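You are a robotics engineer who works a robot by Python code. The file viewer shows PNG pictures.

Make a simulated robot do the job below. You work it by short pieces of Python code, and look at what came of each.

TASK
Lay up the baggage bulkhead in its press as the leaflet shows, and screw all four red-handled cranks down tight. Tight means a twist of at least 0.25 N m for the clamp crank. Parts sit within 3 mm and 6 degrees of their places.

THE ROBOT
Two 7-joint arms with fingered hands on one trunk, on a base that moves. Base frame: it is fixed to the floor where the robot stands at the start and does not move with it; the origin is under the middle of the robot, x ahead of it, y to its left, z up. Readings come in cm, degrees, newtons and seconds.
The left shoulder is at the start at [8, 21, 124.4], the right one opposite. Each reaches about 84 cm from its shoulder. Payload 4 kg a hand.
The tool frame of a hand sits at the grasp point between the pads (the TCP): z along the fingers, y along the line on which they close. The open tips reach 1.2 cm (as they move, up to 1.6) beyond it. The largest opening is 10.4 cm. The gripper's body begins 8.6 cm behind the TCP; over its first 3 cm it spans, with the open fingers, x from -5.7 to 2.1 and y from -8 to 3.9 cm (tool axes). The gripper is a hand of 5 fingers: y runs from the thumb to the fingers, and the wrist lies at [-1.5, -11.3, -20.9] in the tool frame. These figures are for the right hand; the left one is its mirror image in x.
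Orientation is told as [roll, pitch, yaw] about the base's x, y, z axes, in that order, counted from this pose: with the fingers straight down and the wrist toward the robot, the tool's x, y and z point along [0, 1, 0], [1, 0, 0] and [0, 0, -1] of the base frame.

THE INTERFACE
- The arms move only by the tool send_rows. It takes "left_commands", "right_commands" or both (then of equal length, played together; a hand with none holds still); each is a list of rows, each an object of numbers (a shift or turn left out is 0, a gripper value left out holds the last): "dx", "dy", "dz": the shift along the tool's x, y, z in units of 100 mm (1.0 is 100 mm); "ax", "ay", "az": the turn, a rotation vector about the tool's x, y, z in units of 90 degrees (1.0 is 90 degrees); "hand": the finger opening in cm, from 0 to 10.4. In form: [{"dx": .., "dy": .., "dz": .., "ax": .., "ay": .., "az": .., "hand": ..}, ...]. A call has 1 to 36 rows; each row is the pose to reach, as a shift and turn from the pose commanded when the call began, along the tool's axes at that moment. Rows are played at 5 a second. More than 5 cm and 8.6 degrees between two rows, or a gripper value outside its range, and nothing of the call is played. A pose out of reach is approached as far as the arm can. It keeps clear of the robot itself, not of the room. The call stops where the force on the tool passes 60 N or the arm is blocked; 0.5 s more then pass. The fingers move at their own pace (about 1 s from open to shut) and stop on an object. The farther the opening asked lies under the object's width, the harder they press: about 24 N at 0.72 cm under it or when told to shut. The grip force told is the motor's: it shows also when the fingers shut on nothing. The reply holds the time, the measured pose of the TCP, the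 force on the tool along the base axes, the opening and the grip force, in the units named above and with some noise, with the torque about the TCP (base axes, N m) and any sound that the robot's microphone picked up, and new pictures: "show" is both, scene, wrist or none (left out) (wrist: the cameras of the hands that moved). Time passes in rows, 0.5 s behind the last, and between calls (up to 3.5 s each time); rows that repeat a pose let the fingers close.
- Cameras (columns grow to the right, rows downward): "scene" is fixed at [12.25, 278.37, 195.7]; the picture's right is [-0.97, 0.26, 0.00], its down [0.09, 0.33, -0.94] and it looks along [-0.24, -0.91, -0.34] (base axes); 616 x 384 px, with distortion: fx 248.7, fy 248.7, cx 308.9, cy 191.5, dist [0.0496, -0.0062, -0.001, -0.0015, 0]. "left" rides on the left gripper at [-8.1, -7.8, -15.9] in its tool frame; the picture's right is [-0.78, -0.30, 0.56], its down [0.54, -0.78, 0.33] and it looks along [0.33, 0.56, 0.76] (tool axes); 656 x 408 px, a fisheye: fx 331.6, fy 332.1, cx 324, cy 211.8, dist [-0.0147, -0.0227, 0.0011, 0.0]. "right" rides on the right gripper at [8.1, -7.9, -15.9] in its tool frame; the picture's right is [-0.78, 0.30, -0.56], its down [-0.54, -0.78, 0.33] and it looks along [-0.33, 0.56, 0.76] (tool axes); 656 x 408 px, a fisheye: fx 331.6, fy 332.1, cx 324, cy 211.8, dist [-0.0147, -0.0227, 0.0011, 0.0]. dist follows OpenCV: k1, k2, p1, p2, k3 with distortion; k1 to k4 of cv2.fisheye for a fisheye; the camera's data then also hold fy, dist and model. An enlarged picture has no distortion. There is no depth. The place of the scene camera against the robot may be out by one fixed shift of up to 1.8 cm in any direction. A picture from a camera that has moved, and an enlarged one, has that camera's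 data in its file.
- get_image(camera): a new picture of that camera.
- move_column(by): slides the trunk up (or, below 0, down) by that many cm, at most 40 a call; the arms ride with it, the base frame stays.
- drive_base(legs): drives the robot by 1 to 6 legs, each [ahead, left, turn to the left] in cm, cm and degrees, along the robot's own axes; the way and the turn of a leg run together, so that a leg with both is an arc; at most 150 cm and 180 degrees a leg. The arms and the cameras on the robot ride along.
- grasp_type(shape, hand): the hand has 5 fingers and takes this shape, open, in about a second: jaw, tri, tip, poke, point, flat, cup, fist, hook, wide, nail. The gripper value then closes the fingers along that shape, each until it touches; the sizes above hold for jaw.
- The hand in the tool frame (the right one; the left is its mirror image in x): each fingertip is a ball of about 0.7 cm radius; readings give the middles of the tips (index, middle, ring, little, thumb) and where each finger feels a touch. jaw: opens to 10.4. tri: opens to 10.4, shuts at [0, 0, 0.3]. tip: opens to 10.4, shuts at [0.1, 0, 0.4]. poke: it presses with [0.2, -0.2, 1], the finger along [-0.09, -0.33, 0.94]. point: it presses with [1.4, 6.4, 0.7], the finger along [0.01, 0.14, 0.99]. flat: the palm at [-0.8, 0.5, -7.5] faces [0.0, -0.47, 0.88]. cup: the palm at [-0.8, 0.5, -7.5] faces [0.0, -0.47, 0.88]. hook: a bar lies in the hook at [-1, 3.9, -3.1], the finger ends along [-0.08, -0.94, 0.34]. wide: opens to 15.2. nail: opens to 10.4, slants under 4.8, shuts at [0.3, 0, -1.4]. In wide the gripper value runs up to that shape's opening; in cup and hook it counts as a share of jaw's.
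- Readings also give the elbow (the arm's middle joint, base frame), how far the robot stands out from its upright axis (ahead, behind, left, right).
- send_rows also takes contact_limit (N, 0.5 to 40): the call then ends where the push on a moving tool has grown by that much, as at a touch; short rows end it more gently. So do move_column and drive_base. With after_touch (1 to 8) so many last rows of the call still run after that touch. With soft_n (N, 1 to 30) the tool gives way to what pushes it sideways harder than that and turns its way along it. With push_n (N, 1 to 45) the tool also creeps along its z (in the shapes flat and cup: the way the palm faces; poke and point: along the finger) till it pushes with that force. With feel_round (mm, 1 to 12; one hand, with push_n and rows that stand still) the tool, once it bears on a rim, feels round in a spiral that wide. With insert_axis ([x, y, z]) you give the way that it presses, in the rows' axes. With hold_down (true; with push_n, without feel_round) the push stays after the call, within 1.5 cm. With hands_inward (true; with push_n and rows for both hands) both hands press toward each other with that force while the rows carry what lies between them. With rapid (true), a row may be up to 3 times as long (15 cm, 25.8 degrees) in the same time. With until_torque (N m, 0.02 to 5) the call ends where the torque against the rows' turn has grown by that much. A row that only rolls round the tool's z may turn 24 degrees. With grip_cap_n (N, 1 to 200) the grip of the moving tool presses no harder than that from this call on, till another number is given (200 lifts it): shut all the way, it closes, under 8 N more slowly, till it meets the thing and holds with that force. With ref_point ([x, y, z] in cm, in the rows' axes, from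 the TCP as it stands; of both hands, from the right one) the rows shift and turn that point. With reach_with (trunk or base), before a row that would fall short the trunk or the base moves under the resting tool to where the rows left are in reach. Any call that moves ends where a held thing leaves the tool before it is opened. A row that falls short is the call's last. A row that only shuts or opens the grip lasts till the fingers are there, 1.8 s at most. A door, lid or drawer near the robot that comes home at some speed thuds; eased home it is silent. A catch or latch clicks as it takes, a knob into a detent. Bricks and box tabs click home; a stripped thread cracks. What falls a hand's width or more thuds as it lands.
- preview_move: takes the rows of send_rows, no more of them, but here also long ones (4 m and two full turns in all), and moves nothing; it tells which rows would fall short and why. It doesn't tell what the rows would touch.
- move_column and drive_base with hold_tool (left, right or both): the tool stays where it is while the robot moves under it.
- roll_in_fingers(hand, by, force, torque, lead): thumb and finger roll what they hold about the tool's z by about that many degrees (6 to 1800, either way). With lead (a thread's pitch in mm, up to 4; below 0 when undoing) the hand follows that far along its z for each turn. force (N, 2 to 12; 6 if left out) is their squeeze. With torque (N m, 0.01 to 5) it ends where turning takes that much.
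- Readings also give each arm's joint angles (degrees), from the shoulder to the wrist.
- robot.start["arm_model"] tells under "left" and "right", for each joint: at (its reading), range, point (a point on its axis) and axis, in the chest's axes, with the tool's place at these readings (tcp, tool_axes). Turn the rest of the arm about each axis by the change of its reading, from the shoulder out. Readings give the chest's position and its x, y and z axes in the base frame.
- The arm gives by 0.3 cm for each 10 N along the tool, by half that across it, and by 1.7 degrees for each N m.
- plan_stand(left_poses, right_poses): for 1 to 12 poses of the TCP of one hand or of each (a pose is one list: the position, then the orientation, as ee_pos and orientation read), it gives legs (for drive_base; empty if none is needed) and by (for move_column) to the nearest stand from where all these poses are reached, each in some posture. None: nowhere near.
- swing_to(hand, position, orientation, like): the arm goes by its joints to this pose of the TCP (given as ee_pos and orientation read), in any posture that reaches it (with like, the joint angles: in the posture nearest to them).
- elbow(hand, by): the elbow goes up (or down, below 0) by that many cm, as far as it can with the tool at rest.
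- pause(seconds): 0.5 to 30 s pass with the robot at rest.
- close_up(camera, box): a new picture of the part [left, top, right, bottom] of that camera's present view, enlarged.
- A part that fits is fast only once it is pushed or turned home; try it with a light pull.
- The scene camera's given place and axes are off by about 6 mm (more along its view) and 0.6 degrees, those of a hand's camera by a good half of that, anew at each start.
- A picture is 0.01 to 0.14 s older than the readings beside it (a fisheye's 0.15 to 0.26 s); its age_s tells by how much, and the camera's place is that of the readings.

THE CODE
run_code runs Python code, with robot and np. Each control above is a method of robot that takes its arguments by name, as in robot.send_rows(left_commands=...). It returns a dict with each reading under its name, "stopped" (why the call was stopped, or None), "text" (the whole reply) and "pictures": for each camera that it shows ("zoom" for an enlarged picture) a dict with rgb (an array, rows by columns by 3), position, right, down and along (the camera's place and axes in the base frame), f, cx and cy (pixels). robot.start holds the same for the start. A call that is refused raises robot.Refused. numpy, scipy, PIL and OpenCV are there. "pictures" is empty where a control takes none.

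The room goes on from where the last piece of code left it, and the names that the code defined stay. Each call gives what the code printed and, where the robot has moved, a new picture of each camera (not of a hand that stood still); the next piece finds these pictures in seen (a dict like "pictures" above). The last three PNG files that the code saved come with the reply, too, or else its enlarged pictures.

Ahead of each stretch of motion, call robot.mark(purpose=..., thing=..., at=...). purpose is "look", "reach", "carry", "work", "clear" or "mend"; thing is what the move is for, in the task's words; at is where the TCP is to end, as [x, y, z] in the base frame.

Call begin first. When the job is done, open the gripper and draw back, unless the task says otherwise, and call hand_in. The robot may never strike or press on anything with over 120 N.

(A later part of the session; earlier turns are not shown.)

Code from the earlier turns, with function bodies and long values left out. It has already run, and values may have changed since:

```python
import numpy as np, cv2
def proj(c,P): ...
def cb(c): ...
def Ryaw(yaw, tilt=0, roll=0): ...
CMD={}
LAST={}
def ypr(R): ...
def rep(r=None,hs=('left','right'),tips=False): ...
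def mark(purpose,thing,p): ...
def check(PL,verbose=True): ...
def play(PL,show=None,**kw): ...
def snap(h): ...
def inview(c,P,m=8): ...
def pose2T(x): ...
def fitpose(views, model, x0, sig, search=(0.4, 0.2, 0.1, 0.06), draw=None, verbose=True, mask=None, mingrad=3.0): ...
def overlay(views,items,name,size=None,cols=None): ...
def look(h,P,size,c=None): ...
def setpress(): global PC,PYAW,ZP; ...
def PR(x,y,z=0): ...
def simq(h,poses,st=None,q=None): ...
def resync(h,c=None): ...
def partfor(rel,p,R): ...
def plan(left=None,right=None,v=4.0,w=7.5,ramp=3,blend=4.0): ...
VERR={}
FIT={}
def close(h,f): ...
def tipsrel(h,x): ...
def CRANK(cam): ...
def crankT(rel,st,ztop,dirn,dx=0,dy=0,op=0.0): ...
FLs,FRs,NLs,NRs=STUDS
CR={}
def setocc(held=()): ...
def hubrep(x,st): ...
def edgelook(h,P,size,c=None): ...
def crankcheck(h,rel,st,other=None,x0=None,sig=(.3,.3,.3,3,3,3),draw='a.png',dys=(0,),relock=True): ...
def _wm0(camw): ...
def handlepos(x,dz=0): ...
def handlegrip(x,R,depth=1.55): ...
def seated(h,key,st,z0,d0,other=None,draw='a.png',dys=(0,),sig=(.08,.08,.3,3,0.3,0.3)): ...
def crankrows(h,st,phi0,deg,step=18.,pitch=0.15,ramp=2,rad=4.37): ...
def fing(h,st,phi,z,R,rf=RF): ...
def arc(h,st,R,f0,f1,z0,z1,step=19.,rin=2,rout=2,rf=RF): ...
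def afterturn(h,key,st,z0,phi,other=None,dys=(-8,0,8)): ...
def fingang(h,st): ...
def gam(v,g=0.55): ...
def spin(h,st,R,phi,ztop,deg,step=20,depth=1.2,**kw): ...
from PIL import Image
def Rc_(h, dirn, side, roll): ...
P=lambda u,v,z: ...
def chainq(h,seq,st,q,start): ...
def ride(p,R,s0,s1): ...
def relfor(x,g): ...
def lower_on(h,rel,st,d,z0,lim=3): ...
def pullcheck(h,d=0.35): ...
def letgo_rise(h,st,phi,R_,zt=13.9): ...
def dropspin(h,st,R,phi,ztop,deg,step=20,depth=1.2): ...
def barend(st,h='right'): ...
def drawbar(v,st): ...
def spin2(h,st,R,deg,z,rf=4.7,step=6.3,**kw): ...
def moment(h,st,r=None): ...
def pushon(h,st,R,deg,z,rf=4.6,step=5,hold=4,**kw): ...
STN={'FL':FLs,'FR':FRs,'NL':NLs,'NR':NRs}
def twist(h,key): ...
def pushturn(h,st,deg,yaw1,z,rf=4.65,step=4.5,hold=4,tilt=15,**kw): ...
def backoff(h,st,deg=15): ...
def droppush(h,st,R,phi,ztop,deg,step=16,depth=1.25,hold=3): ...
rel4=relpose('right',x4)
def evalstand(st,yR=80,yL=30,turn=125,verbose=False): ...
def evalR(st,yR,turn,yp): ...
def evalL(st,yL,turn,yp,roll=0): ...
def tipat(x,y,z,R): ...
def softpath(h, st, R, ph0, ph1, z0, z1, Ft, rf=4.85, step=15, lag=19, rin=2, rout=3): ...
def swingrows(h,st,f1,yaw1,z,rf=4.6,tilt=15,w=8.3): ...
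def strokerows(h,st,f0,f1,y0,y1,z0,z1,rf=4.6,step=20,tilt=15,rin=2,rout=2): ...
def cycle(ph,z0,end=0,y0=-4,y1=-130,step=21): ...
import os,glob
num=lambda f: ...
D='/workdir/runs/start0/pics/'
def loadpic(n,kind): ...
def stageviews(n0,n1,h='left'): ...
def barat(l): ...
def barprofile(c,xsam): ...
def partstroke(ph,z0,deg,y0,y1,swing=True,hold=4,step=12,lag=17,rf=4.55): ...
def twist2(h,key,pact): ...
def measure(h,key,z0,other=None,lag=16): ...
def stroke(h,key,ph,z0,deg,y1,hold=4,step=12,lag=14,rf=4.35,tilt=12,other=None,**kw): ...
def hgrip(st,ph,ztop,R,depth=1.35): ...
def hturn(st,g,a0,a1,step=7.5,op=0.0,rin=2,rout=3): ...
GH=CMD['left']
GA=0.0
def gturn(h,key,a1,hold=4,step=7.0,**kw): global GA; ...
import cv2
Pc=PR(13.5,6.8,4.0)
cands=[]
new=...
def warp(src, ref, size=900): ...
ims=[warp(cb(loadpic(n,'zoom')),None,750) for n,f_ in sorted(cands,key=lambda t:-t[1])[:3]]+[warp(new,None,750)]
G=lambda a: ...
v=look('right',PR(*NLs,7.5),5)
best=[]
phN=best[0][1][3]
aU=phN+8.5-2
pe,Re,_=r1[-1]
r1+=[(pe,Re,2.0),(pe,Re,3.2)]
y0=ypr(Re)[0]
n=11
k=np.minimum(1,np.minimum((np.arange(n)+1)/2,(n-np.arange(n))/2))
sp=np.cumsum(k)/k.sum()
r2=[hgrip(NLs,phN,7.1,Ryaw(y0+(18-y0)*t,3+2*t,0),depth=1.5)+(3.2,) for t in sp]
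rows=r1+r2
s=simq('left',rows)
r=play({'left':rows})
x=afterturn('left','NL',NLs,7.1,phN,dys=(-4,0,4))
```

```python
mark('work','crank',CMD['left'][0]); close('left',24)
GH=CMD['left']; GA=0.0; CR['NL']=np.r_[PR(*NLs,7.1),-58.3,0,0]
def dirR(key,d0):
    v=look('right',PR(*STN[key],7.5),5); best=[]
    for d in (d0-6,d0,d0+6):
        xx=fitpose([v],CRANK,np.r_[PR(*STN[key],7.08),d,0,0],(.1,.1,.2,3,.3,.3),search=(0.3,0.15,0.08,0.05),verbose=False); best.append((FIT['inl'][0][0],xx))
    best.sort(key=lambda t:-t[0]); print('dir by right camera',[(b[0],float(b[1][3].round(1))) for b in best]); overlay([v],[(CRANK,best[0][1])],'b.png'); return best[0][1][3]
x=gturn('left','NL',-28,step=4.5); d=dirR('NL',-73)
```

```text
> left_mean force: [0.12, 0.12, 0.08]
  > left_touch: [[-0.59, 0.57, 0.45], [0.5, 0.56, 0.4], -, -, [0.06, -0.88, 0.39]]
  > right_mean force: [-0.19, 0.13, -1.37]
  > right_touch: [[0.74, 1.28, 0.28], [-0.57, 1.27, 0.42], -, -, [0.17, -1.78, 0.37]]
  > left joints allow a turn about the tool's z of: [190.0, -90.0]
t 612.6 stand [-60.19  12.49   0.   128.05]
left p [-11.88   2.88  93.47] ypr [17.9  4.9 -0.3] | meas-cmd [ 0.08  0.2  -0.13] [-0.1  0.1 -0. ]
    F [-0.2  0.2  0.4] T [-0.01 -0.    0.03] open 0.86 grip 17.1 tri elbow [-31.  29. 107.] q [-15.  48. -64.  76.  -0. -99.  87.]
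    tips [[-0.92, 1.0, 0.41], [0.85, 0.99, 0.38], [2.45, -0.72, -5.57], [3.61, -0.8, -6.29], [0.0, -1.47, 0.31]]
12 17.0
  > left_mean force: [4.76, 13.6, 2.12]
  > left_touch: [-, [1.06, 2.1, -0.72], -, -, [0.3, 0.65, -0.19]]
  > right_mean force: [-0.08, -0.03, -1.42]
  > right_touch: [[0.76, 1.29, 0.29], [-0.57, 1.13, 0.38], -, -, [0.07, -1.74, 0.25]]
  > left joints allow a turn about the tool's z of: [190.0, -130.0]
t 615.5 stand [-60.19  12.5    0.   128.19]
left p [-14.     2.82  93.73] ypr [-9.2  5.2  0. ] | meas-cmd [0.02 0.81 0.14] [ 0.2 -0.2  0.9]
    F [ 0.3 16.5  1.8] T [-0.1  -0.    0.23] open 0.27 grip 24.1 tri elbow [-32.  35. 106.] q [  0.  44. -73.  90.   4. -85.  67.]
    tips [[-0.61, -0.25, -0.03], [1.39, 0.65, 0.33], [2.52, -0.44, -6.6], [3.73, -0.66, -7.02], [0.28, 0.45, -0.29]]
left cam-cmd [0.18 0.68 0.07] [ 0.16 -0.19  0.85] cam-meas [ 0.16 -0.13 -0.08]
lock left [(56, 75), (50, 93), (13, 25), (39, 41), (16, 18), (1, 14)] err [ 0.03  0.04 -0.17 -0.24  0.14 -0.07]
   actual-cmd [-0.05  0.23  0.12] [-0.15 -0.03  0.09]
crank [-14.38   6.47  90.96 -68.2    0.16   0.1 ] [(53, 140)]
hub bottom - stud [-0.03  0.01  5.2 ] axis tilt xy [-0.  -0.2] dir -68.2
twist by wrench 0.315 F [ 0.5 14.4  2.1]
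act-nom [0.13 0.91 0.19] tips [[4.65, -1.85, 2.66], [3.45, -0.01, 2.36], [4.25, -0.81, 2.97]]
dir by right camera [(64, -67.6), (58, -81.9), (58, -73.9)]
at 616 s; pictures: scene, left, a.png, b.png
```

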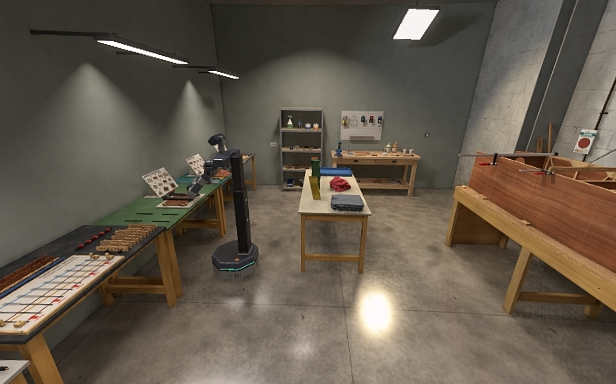

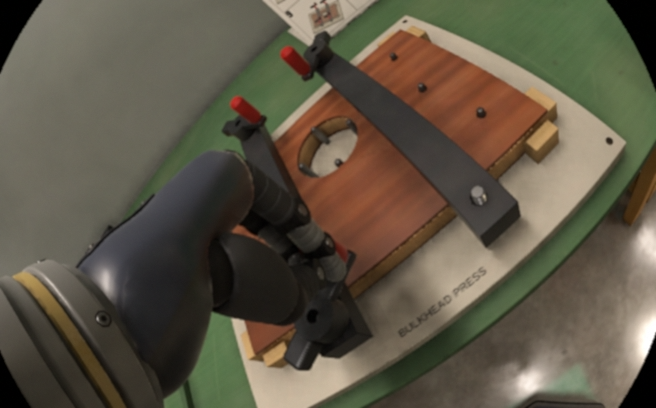

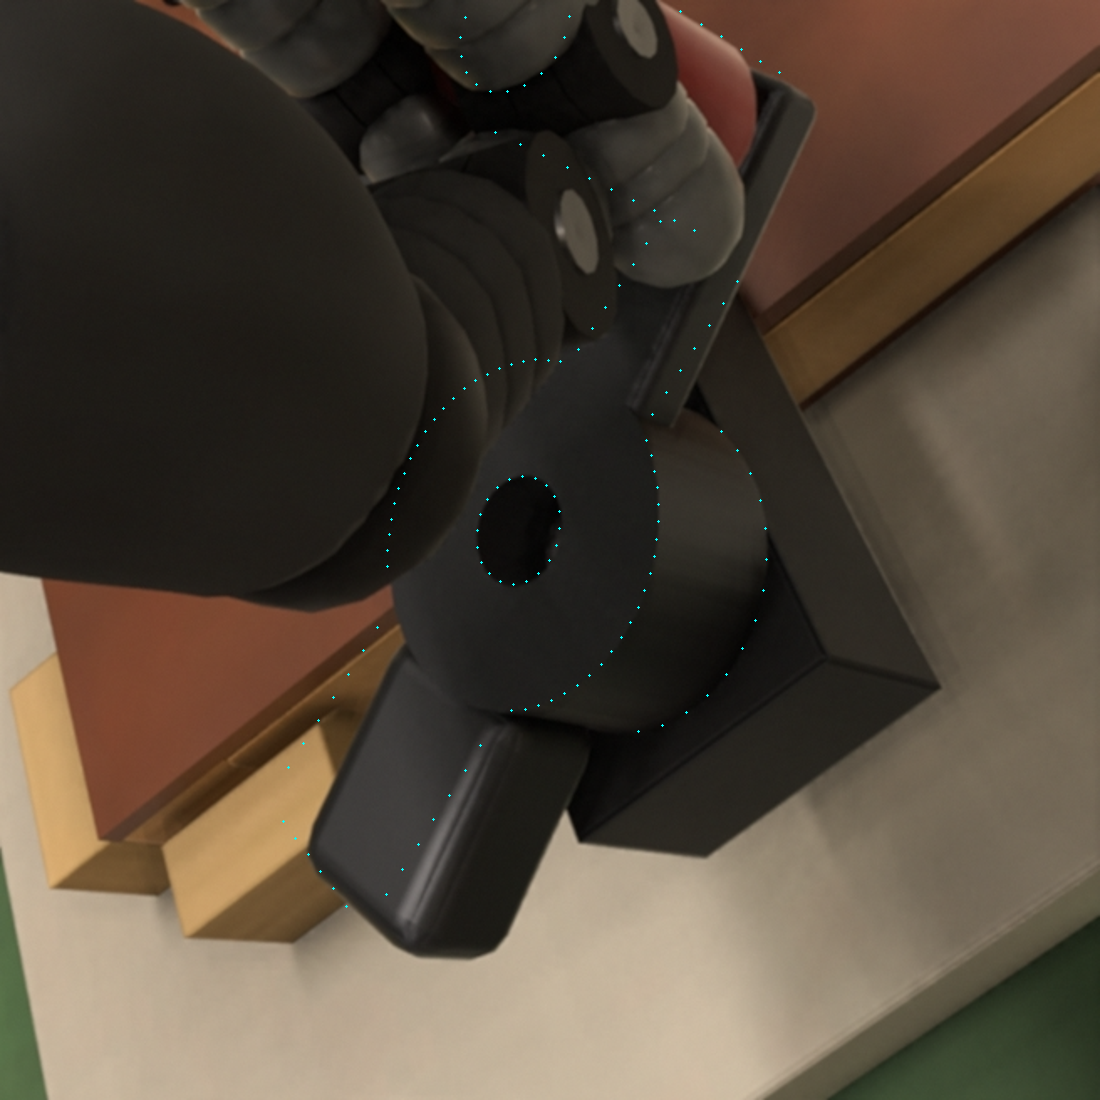

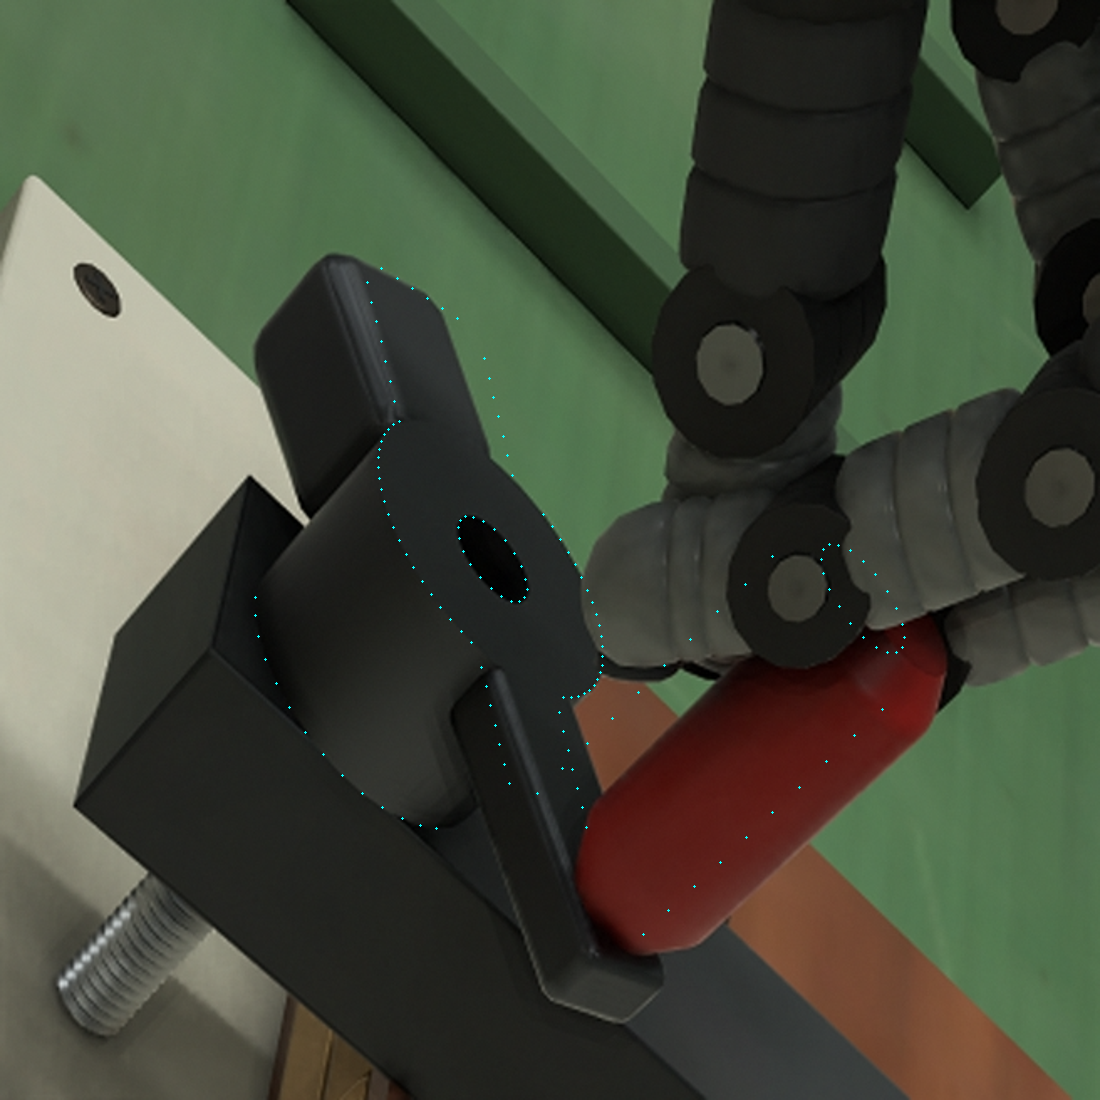

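```python
import inspect
from PIL import Image
for cam in ['left','right','scene']:
    r=robot.get_image(camera=cam)
    Image.fromarray(r['pictures'][cam]['rgb']).save(f'now_{cam}.png')
print(r['text'])
```

```text
taken
at 616 s; pictures: now_left.png, now_right.png, now_scene.png
```

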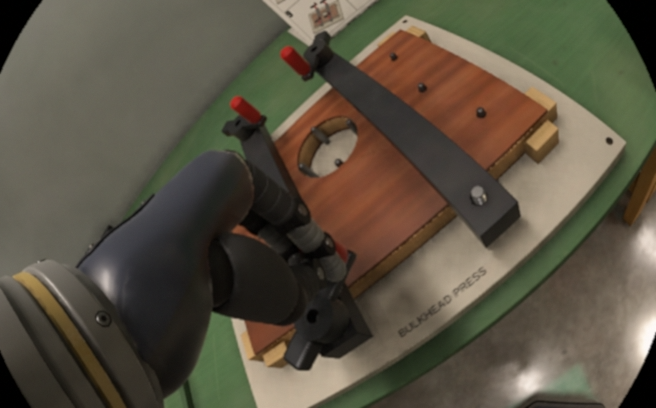

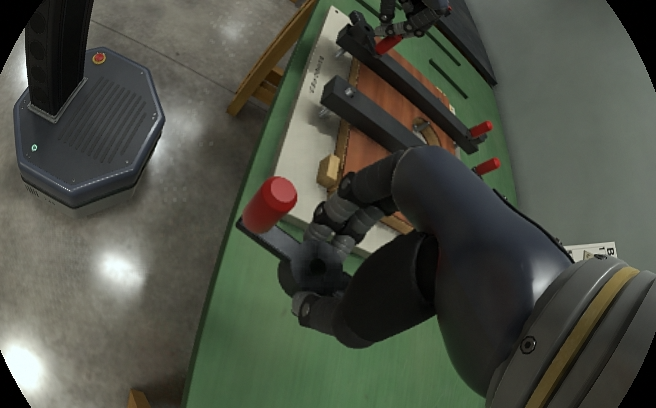

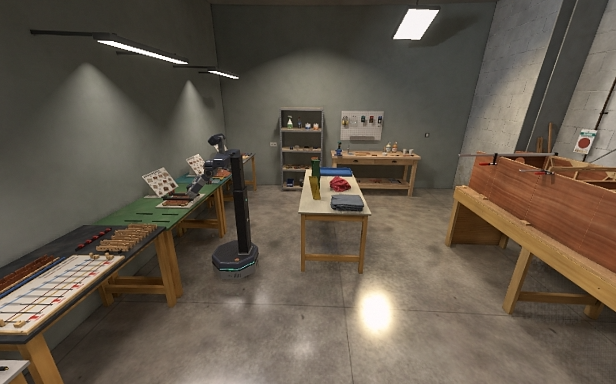

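```python
print({k:v for k,v in LAST.items() if k.startswith('left')})
hc=PR(*NLs,0)+4.37*np.array([np.cos(np.radians(-58)),np.sin(np.radians(-58)),0]); print('handle',hc.round(2))
nom=CMD['left']; VERR.pop('left',None); resync('left'); act=CMD['left']; CMD['left']=nom
T=np.array(LAST['left_fingertips']); print((T@act[1].T+act[0]).round(2)); print(act[0].round(2),np.round(ypr(act[1]),1), nom[0].round(2),np.round(ypr(nom[1]),1))
z=robot.close_up(camera='right',box=[320,0,460,90]); Image.fromarray(z['pictures']['zoom']['rgb']).save('a.png')
z=robot.close_up(camera='left',box=[260,190,420,330]); Image.fromarray(z['pictures']['zoom']['rgb']).save('b.png')
```

```text
{'left_ee_pos': [69.83, -14.27, 93.73], 'left_orientation': [0.0, -5.2, -26.4], 'left_force': [5.2, 15.7, 1.8], 'left_wrist_torque': [-0.1, 0.03, 0.23], 'left_opening': 0.27, 'left_gripper_force': 24.1, 'left_shape': 'tri', 'left_fingertips': [[-0.61, -0.25, -0.03], [1.39, 0.65, 0.33], [2.52, -0.44, -6.6], [3.73, -0.66, -7.02], [0.28, 0.45, -0.29]], 'left_joint angles': [0.0, 44.4, -73.4, 89.6, 4.0, -84.6, 66.6], 'left_elbow': [62.54, 22.06, 106.33], "left joints allow a turn about the tool's z of": [190.0, -130.0], 'left_mean force': [4.76, 13.6, 2.12], 'left_touch': [None, [1.06, 2.1, -0.72], None, None, [0.3, 0.65, -0.19]]}
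handle [-12.03   2.76  83.75]
left cam-cmd [0.18 0.68 0.07] [ 0.16 -0.19  0.85] cam-meas [ 0.16 -0.13 -0.08]
[[-14.18   2.13  93.66]
 [-12.95   3.95  93.38]
 [-14.45   5.35 100.19]
 [-14.51   6.58 100.58]
 [-13.38   2.9   93.98]]
[-13.84   2.69  93.65] [-9.2  5.2 -0. ] [-14.02   2.01  93.59] [-10.1   5.   -0.2]
at 616 s; pictures: a.png, b.png
```

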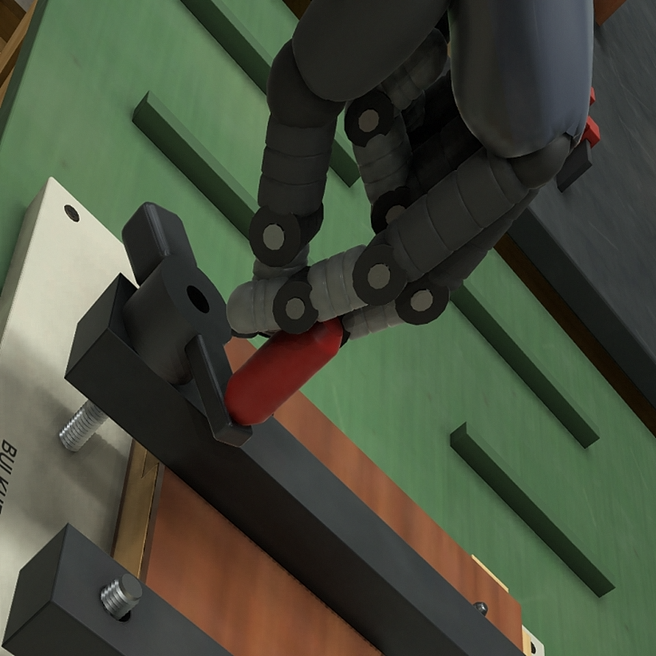

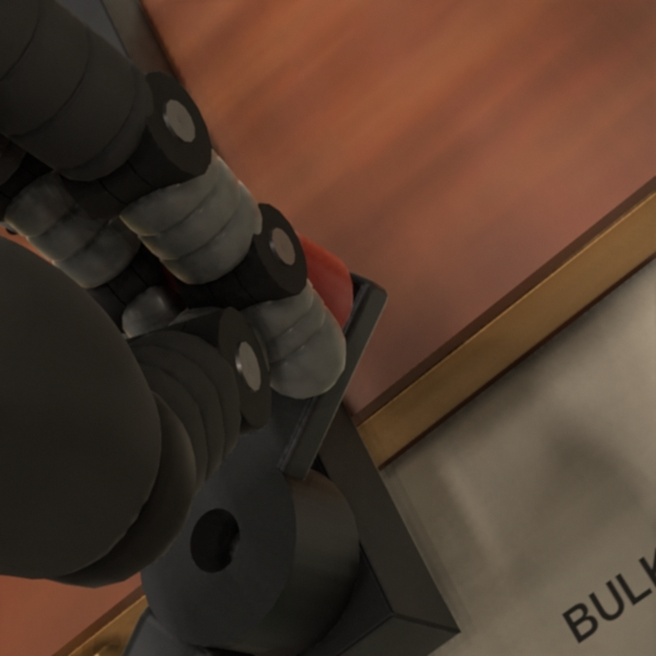

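```python
p,R=CMD['left']
un=[(p+[0.05,0.4,0.08],R,0.0),(p+[0.1,0.7,0.55],R,0.0),(p+[0.1,0.8,1.6],R,0.0),(p+[0.1,1.0,3.2],R,0.0)]
saveL=CMD['left']; CMD['left']=un[-1][:2]
VERR.pop('right',None); oldR=CMD['right']; print(oldR[0].round(2),np.round(ypr(oldR[1]),1))
yR=100
T=crankT(rel4,NRs,10.3,yR+88.5); print('hover',T[0].round(2),np.round(ypr(T[1]),1))
PL=plan(left=[(np.array([-13.9,5.0,99.5]),Ryaw(-14,5,0),1.0),(np.array([-14,23,98.]),Ryaw(-30,8,0),5.0)],right=[(oldR[0]+[1.5,10,1.8],Ryaw(88,0,-3),0.0),T],ramp=3)
CMD['left']=saveL
print({h:len(v) for h,v in PL.items()})
nL=len(PL['left']); 
rowsL=un+PL['left']; rowsR=[(oldR[0],oldR[1],0.0)]*6+PL['right']; rowsL+= [rowsL[-1]]*2
for h,rows in (('left',rowsL),('right',rowsR)):
    s=simq(h,rows); print(h,len(rows)); print(np.c_[np.array([r[0] for r in rows]),s].round(1))
print(check({'left':rowsL,'right':rowsR}))
```

```text
[-17.91 -30.62  94.66] [79.8 -0.  -2.8]
hover [-14.33  -7.07  93.78] [100.    0.3   3.3]
{'left': 10, 'right': 10}
left 16
[[-14.    2.4  93.7 -31.5  35.1 106.5  31.6   0.   -1.   44.7 -73.1  88.3   4.9 -83.4  66.3]
 [-13.9   2.7  94.1 -31.4  35.3 106.6  31.    0.   -0.5  44.9 -72.9  89.2   5.3 -84.   65.7]
 [-13.9   2.8  95.2 -31.1  35.3 106.9  29.5   0.   -0.6  45.8 -72.2  90.3   6.2 -85.5  65.2]
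 [-13.9   3.   96.8 -30.6  35.2 107.4  27.3   0.   -0.7  47.2 -71.   91.9   7.6 -87.7  64.4]
 [-13.9   3.7  97.7 -30.5  35.9 107.6  26.9   0.    1.1  47.6 -70.9  94.    8.8 -88.1  62.2]
 [-13.9   5.5  99.  -30.8  37.6 107.5  26.9   0.    5.8  47.6 -71.2  98.3  11.1 -88.1  57.7]
 [-13.9   8.9  99.2 -32.7  41.  106.7  29.9   0.   15.6  45.  -73.8 104.1  12.8 -85.1  50.8]
 [-13.9  12.3  98.9 -35.2  44.1 105.8  34.    0.   26.3  42.3 -77.1 108.6  14.9 -81.   43.2]
 [-14.   15.7  98.6 -38.2  46.8 105.2  35.1   0.   37.5  40.4 -80.5 111.9  18.7 -76.5  34.7]
 [-14.   19.1  98.3 -41.2  49.1 105.   33.1   0.   48.8  39.6 -83.9 113.9  24.4 -71.8  25.5]
 [-14.   21.3  98.1 -43.1  50.5 105.1  32.5   0.   56.   40.  -86.  114.5  29.2 -68.7  19.1]
 [-14.   22.5  98.  -44.   51.2 105.3  32.4   0.   59.3  40.4 -86.9 114.6  31.9 -67.2  15.8]
 [-14.   22.9  98.  -44.4  51.5 105.4  32.4   0.   60.6  40.6 -87.2 114.6  33.  -66.6  14.5]
 [-14.   23.   98.  -44.5  51.5 105.4  32.4   0.   60.9  40.7 -87.3 114.6  33.3 -66.5  14.2]
 [-14.   23.   98.  -44.5  51.5 105.4  32.4   0.   60.9  40.7 -87.3 114.6  33.3 -66.5  14.2]
 [-14.   23.   98.  -44.5  51.5 105.4  32.4   0.   60.9  40.7 -87.3 114.6  33.3 -66.5  14.2]]
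right 16
[[-17.9 -30.6  94.7 -48.4 -34.2 113.3  20.7   0.   77.5  61.3 -72.2  64.8  93.7 -94.3 -96.4]
 [-17.9 -30.6  94.7 -48.4 -34.2 113.3  20.7   0.   77.5  61.3 -72.2  64.8  93.7 -94.3 -96.4]
 [-17.9 -30.6  94.7 -48.4 -34.2 113.3  20.7   0.   77.5  61.3 -72.2  64.8  93.7 -94.3 -96.4]
 [-17.9 -30.6  94.7 -48.4 -34.2 113.3  20.7   0.   77.5  61.3 -72.2  64.8  93.7 -94.3 -96.4]
 [-17.9 -30.6  94.7 -48.4 -34.2 113.3  20.7   0.   77.5  61.3 -72.2  64.8  93.7 -94.3 -96.4]
 [-17.9 -30.6  94.7 -48.4 -34.2 113.3  20.7   0.   77.5  61.3 -72.2  64.8  93.7 -94.3 -96.4]
 [-17.7 -29.3  94.9 -48.3 -34.1 113.2  20.8   0.   77.1  60.9 -72.5  66.9  93.7 -94.2 -95. ]
 [-17.3 -26.8  95.3 -47.9 -33.9 112.9  21.2   0.   76.1  60.3 -73.   70.6  93.6 -93.8 -92.4]
 [-16.8 -23.   96.  -46.8 -33.5 112.6  21.9   0.   73.6  59.7 -73.7  75.2  93.5 -93.1 -88.6]
 [-16.2 -19.1  96.  -45.2 -33.  112.4  22.8   0.   69.7  59.1 -74.6  77.7  93.3 -92.2 -85.4]
 [-15.6 -15.3  95.4 -43.  -32.2 112.3  23.8   0.   64.4  58.7 -75.7  77.8  93.1 -91.2 -82.9]
 [-15.  -11.5  94.7 -40.5 -31.  112.2  24.8   0.   58.2  58.4 -76.4  76.5  93.1 -90.2 -81. ]
 [-14.6  -8.9  94.1 -38.8 -30.  112.2  25.5   0.   53.7  58.4 -76.7  74.9  93.3 -89.5 -80.1]
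 [-14.4  -7.7  93.9 -37.9 -29.4 112.2  25.8   0.   51.3  58.5 -76.8  73.9  93.5 -89.2 -79.7]
 [-14.4  -7.2  93.8 -37.6 -29.2 112.2  25.9   0.   50.4  58.5 -76.8  73.5  93.6 -89.1 -79.6]
 [-14.3  -7.1  93.8 -37.5 -29.1 112.2  25.9   0.   50.2  58.5 -76.8  73.4  93.6 -89.1 -79.6]]
True
at 616 s; pictures: scene
```

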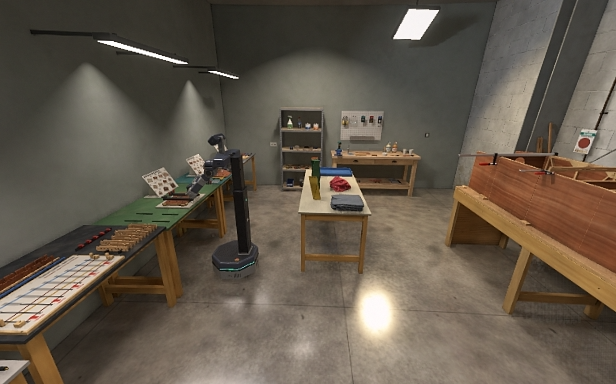

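```python
mark('clear','crank',un[-1][0]); r=play({'left':un}); rep(r,('left',),True)
print(LAST['left_force'],LAST['left_touch'])
```

```text
STOPPED: stopped in row 4 (left hand): the held thing left the tool; the commanded pose is now the measured one
  > right_touch: [[0.79, 1.3, 0.26], [-0.6, 1.23, 0.37], -, -, [0.1, -1.66, 0.29]]
  > left joints allow a turn about the tool's z of: [210.0, -50.0]
  > stopped in row 4 (left hand): the held thing left the tool; the commanded pose is now the measured one
t 616.9 stand [-60.19  12.49   0.   128.06]
left p [-13.98   3.04  96.03] ypr [-10.3   5.1  -0.2] | meas-cmd [0. 0. 0.] [0. 0. 0.]
    F [ 0.3  0.1 -0.4] T [-0.   -0.02 -0.01] open 0.03 grip 24.0 tri elbow [-31.  35. 107.] q [  1.  46. -72.  93.   6. -87.  64.]
    tips [[-0.67, -0.35, 0.11], [0.95, 0.4, 0.14], [2.52, -0.44, -6.6], [3.73, -0.66, -7.02], [-0.11, 0.65, -0.2]]
[0.3, 0.0, -0.4] [None, [1.06, 2.1, -0.72], None, None, [0.3, 0.65, -0.19]]
at 617 s; pictures: scene, left
```

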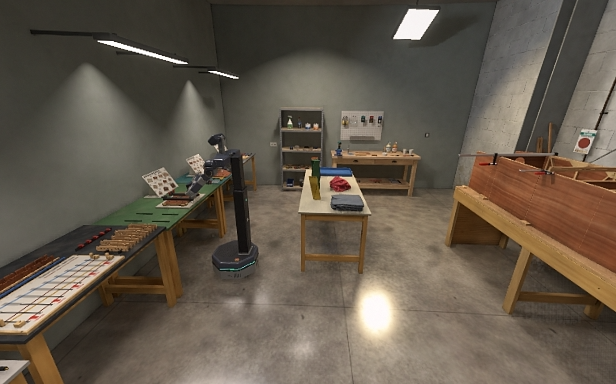

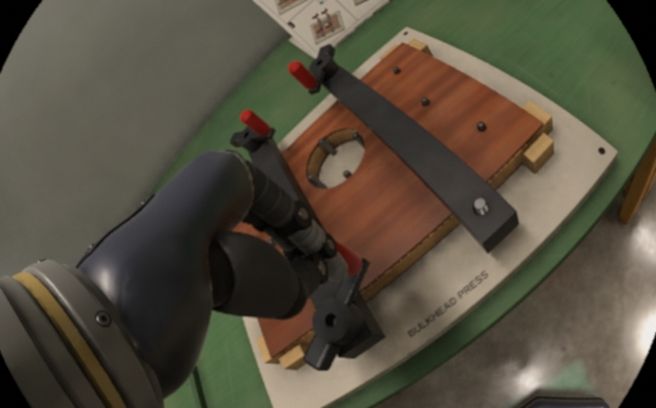

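```python
print(CMD['right'][0].round(2),np.round(ypr(CMD['right'][1]),1))
VERR.pop('left',None); resync('left'); resync('right'); print(CMD['right'][0].round(2),np.round(ypr(CMD['right'][1]),1))
pR,RR=CMD['right']
PL=plan(left=[(np.array([-13.9,4.5,99.5]),Ryaw(-14,5,0),0.8),(np.array([-14,23,98.]),Ryaw(-30,8,0),5.0)],right=[(pR+[1.5,10,1.8],Ryaw(88,0,-3),0.0),T],ramp=3)
rowsL=PL['left']+[PL['left'][-1]]*3; rowsR=[(pR,RR,0.0)]*3+PL['right']
print(np.array([r[0] for r in rowsL]).round(1)[:5],[round(r[2],1) for r in rowsL])
PL={'left':rowsL,'right':rowsR}; assert check(PL)
mark('carry','crank',T[0]); r=play(PL); rep(r,('left','right'),True)
```

```text
[-17.91 -30.62  94.66] [79.8 -0.  -2.8]
left cam-cmd [ 0.01 -0.09  0.08] [ 0.02 -0.07  0.14] cam-meas [ 0.01 -0.09  0.08]
right cam-cmd [-0.13 -0.08  0.41] [-0.23 -0.   -0.05] cam-meas [0.05 0.03 0.17]
[-18.04 -30.7   95.07] [79.7 -0.2 -2.8]
[[-13.9   3.4  97.2]
 [-13.9   4.9  98.9]
 [-13.9   8.4  99.2]
 [-13.9  11.9  98.9]
 [-14.   15.4  98.6]] [0.0, 0.8, 1.7, 2.5, 3.3, 4.1, 4.6, 5.0, 5.0, 5.0, 5.0, 5.0, 5.0]
  > right_touch: [[0.78, 1.29, 0.34], [-0.65, 1.21, 0.38], -, -, [0.11, -1.72, 0.31]]
  > left joints allow a turn about the tool's z of: [200.0, -80.0]
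  > right joints allow a turn about the tool's z of: [150.0, -110.0]
t 620.5 stand [-60.19  12.49   0.   128.14]
left p [-14.18  23.11  97.85] ypr [-29.9   7.9  -0.2] | meas-cmd [-0.18  0.11 -0.15] [-0.1  0.2  0.1]
    F [-0.3 -0.1 -0.1] T [ 0.    0.03 -0.01] open 4.85 grip 0.0 tri elbow [-45.  51. 105.] q [ 63.  41. -88. 115.  34. -66.  14.]
    tips [[-0.86, 3.2, 0.39], [0.82, 3.21, 0.39], [2.47, -0.77, -5.49], [3.53, -0.83, -6.23], [0.06, -3.26, 0.33]]
right p [-14.25  -7.14  93.65] ypr [100.    0.4   3.3] | meas-cmd [ 0.08 -0.07 -0.13] [ 0.1 -0.   0. ]
    F [ 0.9  1.1 -1.7] T [0.01 0.01 0.01] open 2.44 grip 13.9 tri elbow [-38. -29. 112.] q [ 50.  59. -77.  74.  94. -89. -79.]
    tips [[0.82, 1.85, 0.36], [-0.82, 1.57, 0.31], [-2.49, -0.38, -6.59], [-3.69, -0.52, -7.03], [0.03, -2.21, 0.3]]
at 620 s; pictures: scene, right, left
```

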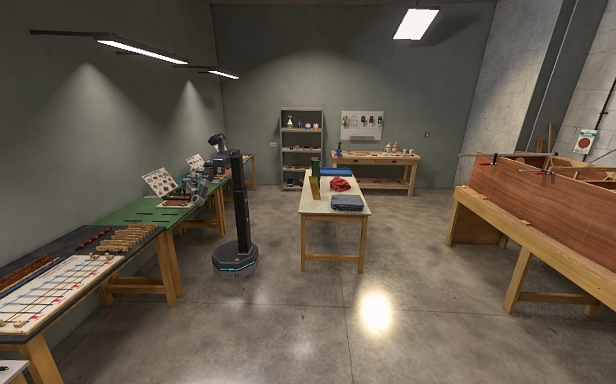

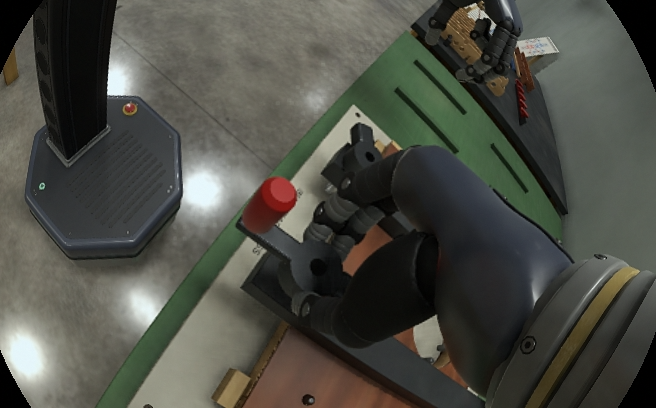

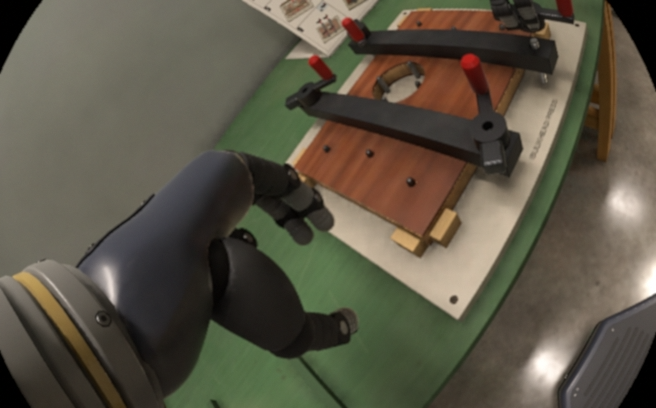

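```python
CR['NL'][3]=-58; CR['NL'][2]=ZP+7.1
VERR.pop('left',None); VERR.pop('right',None)
c0=CMD['right']; resync('right')
x=crankcheck('right',rel4,NRs,other='left')
print(CMD['right'][0].round(2),np.round(ypr(CMD['right'][1]),1))
xn=seated('left','NL',NLs,7.1,-58,draw='b.png',dys=(-8,0,8))
```

```text
right cam-cmd [ 0.05 -0.04 -0.1 ] [ 0.01 -0.04  0.04] cam-meas [-0.02  0.03  0.03]
lock right [(27, 39), (21, 21), (11, 11), (8, 9), (3, 6)] err [ 0.04  0.44 -0.11 -0.29  0.06  0.  ]
   actual-cmd [-0.07 -0.09 -0.09] [ 0.29 -0.35 -0.06]
crank [ -14.59   -7.4    93.78 -175.28   -1.3    -2.6 ] [(57, 113), (18, 128)]
hub bottom - stud [-0.25 -0.18  8.03] axis tilt xy [ 1.5 -2.5] dir -175.3
[-14.35  -7.2   93.58] [99.9  0.6  2.9]
crank [-14.45   6.51  91.01 -57.41   1.15   0.92] [(98, 152)]
hub bottom - stud [-0.09  0.09  5.26] axis tilt xy [-0.2 -1.5] dir -57.4
at 620 s; pictures: a.png, b.png
```

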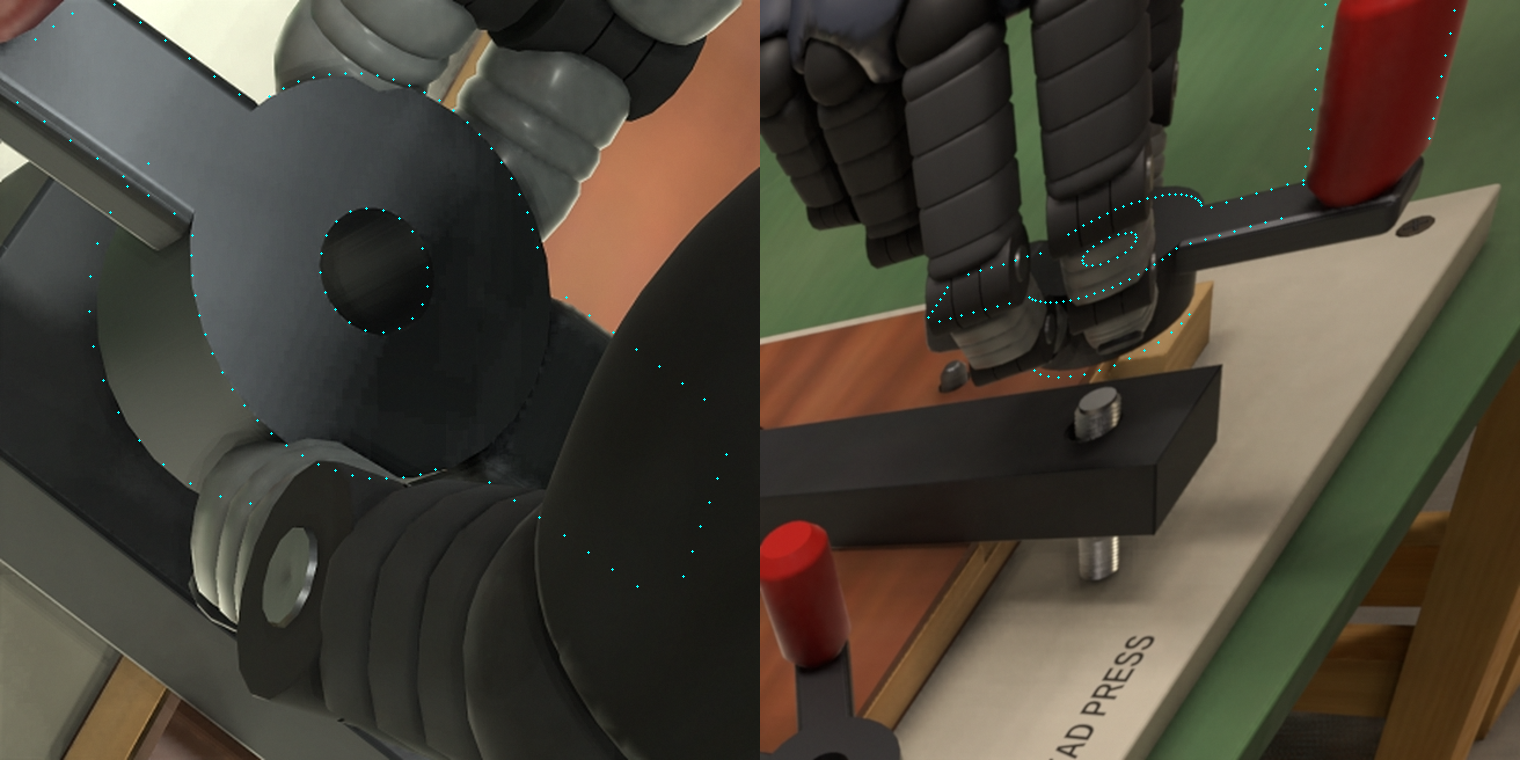

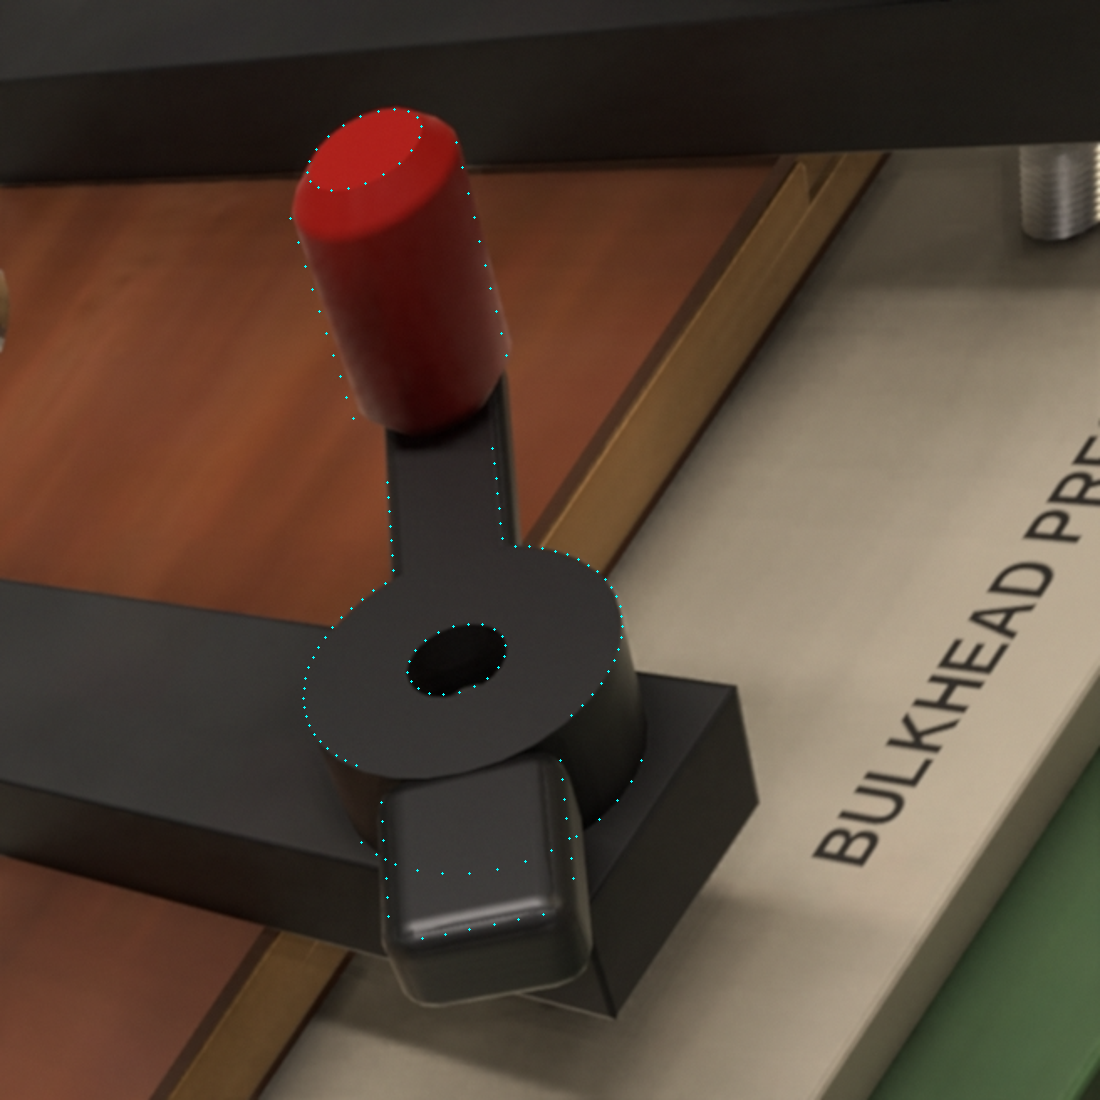

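```python
xp=partfor(rel4,*CMD['right']); print('prior',xp.round(2)); hubrep(xp,NRs)
q,Q=pose2T(xp); setocc([xp])
v1=look('right',q+Q@[1.5,0,0.5],5.5)
v2=edgelook('left',q+Q@[1.5,0,0.5],6)
for vs in ([v1],[v1,v2]):
  for dy in (-4,0,4):
    x1=xp.copy(); x1[3]+=dy
    xx=fitpose(vs,CRANK,x1,(.2,.2,.2,3,3,3),search=(0.3,0.15,0.08,0.05),verbose=False); print(xx.round(2),FIT['inl']); hubrep(xx,NRs)
overlay([v1,v2],[(CRANK,xx)],'a.png')
```

```text
prior [ -14.41   -7.26   93.86 -171.52    0.43   -0.25]
hub bottom - stud [-0.01 -0.12  8.11] axis tilt xy [-0.4 -0.3] dir -171.5
[ -14.58   -7.39   93.79 -178.11    2.49   -1.74] [(104, 152)]
hub bottom - stud [-0.11 -0.2   8.04] axis tilt xy [-2.4 -1.8] dir -178.1
[ -14.57   -7.37   93.76 -177.64    1.21   -1.94] [(80, 152)]
hub bottom - stud [-0.14 -0.17  8.  ] axis tilt xy [-1.1 -2. ] dir -177.6
[ -14.57   -7.38   93.76 -176.04    0.64   -2.14] [(79, 152)]
hub bottom - stud [-0.16 -0.17  8.  ] axis tilt xy [-0.5 -2.2] dir -176.0
[ -14.61   -7.42   93.85 -177.32    0.68   -1.61] [(77, 152), (28, 152)]
hub bottom - stud [-0.2  -0.23  8.1 ] axis tilt xy [-0.6 -1.6] dir -177.3
[ -14.59   -7.4    93.8  -176.73    0.06   -1.87] [(76, 152), (21, 152)]
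hub bottom - stud [-0.2  -0.2   8.05] axis tilt xy [ 0.  -1.9] dir -176.7
[ -14.58   -7.39   93.8  -171.32    1.19   -1.78] [(69, 152), (30, 146)]
hub bottom - stud [-0.16 -0.2   8.04] axis tilt xy [-0.9 -1.9] dir -171.3
at 620 s; pictures: a.png
```

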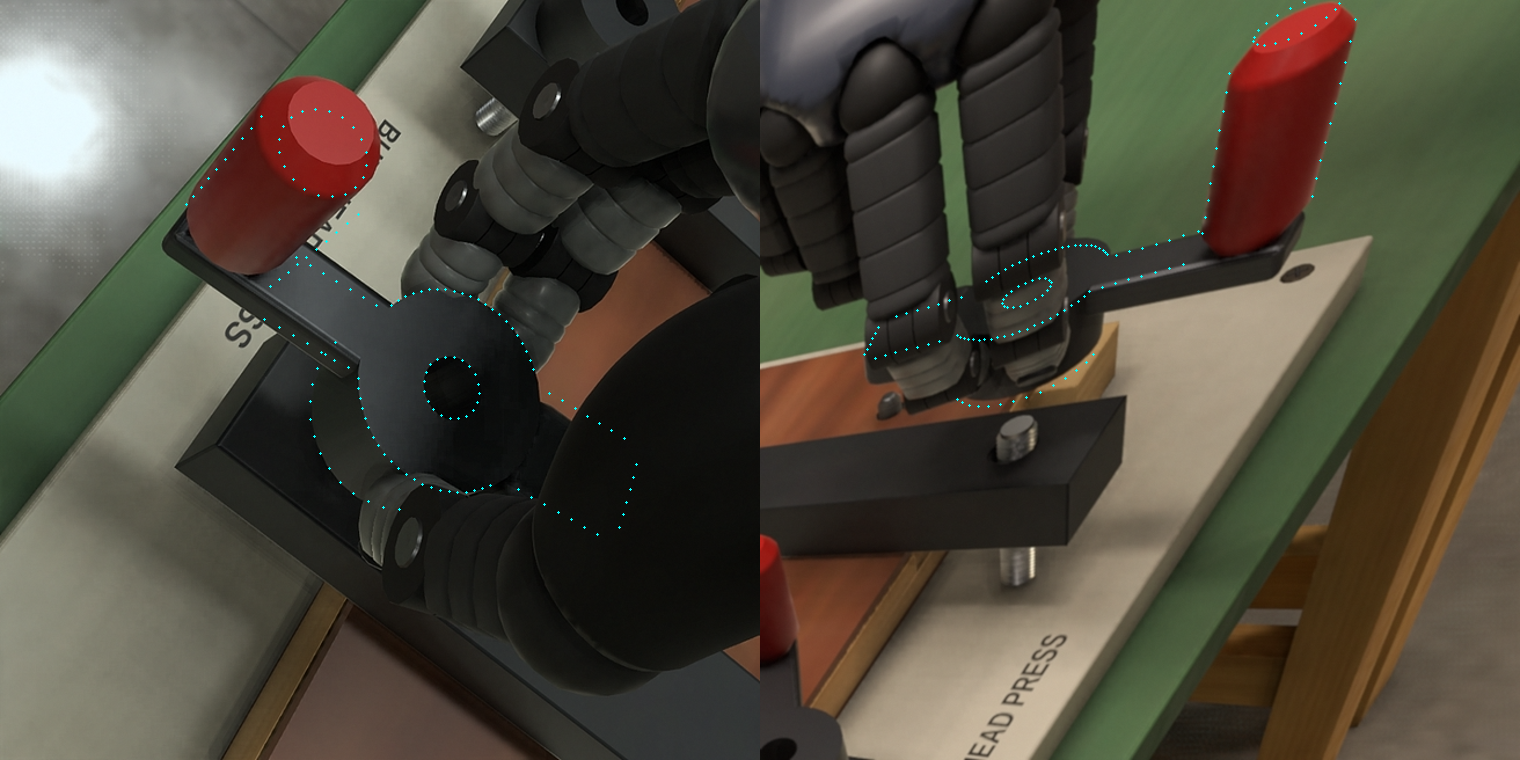

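```python
res=[]
for dy in (-9,-7,-5):
  for dz in (-0.15,0,0.15):
    for t in (0,2.5):
        x1=np.array([-14.58,-7.39,93.8+dz,-171.5+dy,t,-1.5])
        xx=fitpose([v1],CRANK,x1,(.3,.3,.3,3,3,3),search=(0.2,0.1,0.06,0.04),verbose=False); res.append((FIT['inl'][0][0],xx))
res.sort(key=lambda t:-t[0])
for n,xx in res[:6]: print(n,xx.round(2))
xb=res[0][1]; hubrep(xb,NRs)
overlay([v1,v2],[(CRANK,xb)],'a.png')
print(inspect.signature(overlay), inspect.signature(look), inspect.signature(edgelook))
print(type(v2), v2.keys() if isinstance(v2,dict) else len(v2))
print(VERR['left'][1],VERR['right'][1])
```

```text
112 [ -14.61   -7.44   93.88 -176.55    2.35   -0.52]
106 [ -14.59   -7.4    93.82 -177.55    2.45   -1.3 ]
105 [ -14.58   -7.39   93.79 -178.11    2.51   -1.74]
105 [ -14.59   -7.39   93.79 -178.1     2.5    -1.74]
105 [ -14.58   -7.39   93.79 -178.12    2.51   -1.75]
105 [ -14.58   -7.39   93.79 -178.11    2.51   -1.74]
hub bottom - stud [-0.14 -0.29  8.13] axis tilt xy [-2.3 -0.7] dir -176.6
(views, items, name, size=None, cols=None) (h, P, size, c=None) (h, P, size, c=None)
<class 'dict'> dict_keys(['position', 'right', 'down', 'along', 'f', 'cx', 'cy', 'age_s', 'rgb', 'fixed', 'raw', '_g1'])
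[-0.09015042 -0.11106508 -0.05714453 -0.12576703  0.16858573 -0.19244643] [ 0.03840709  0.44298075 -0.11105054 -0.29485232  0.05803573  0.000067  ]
at 620 s; pictures: a.png
```

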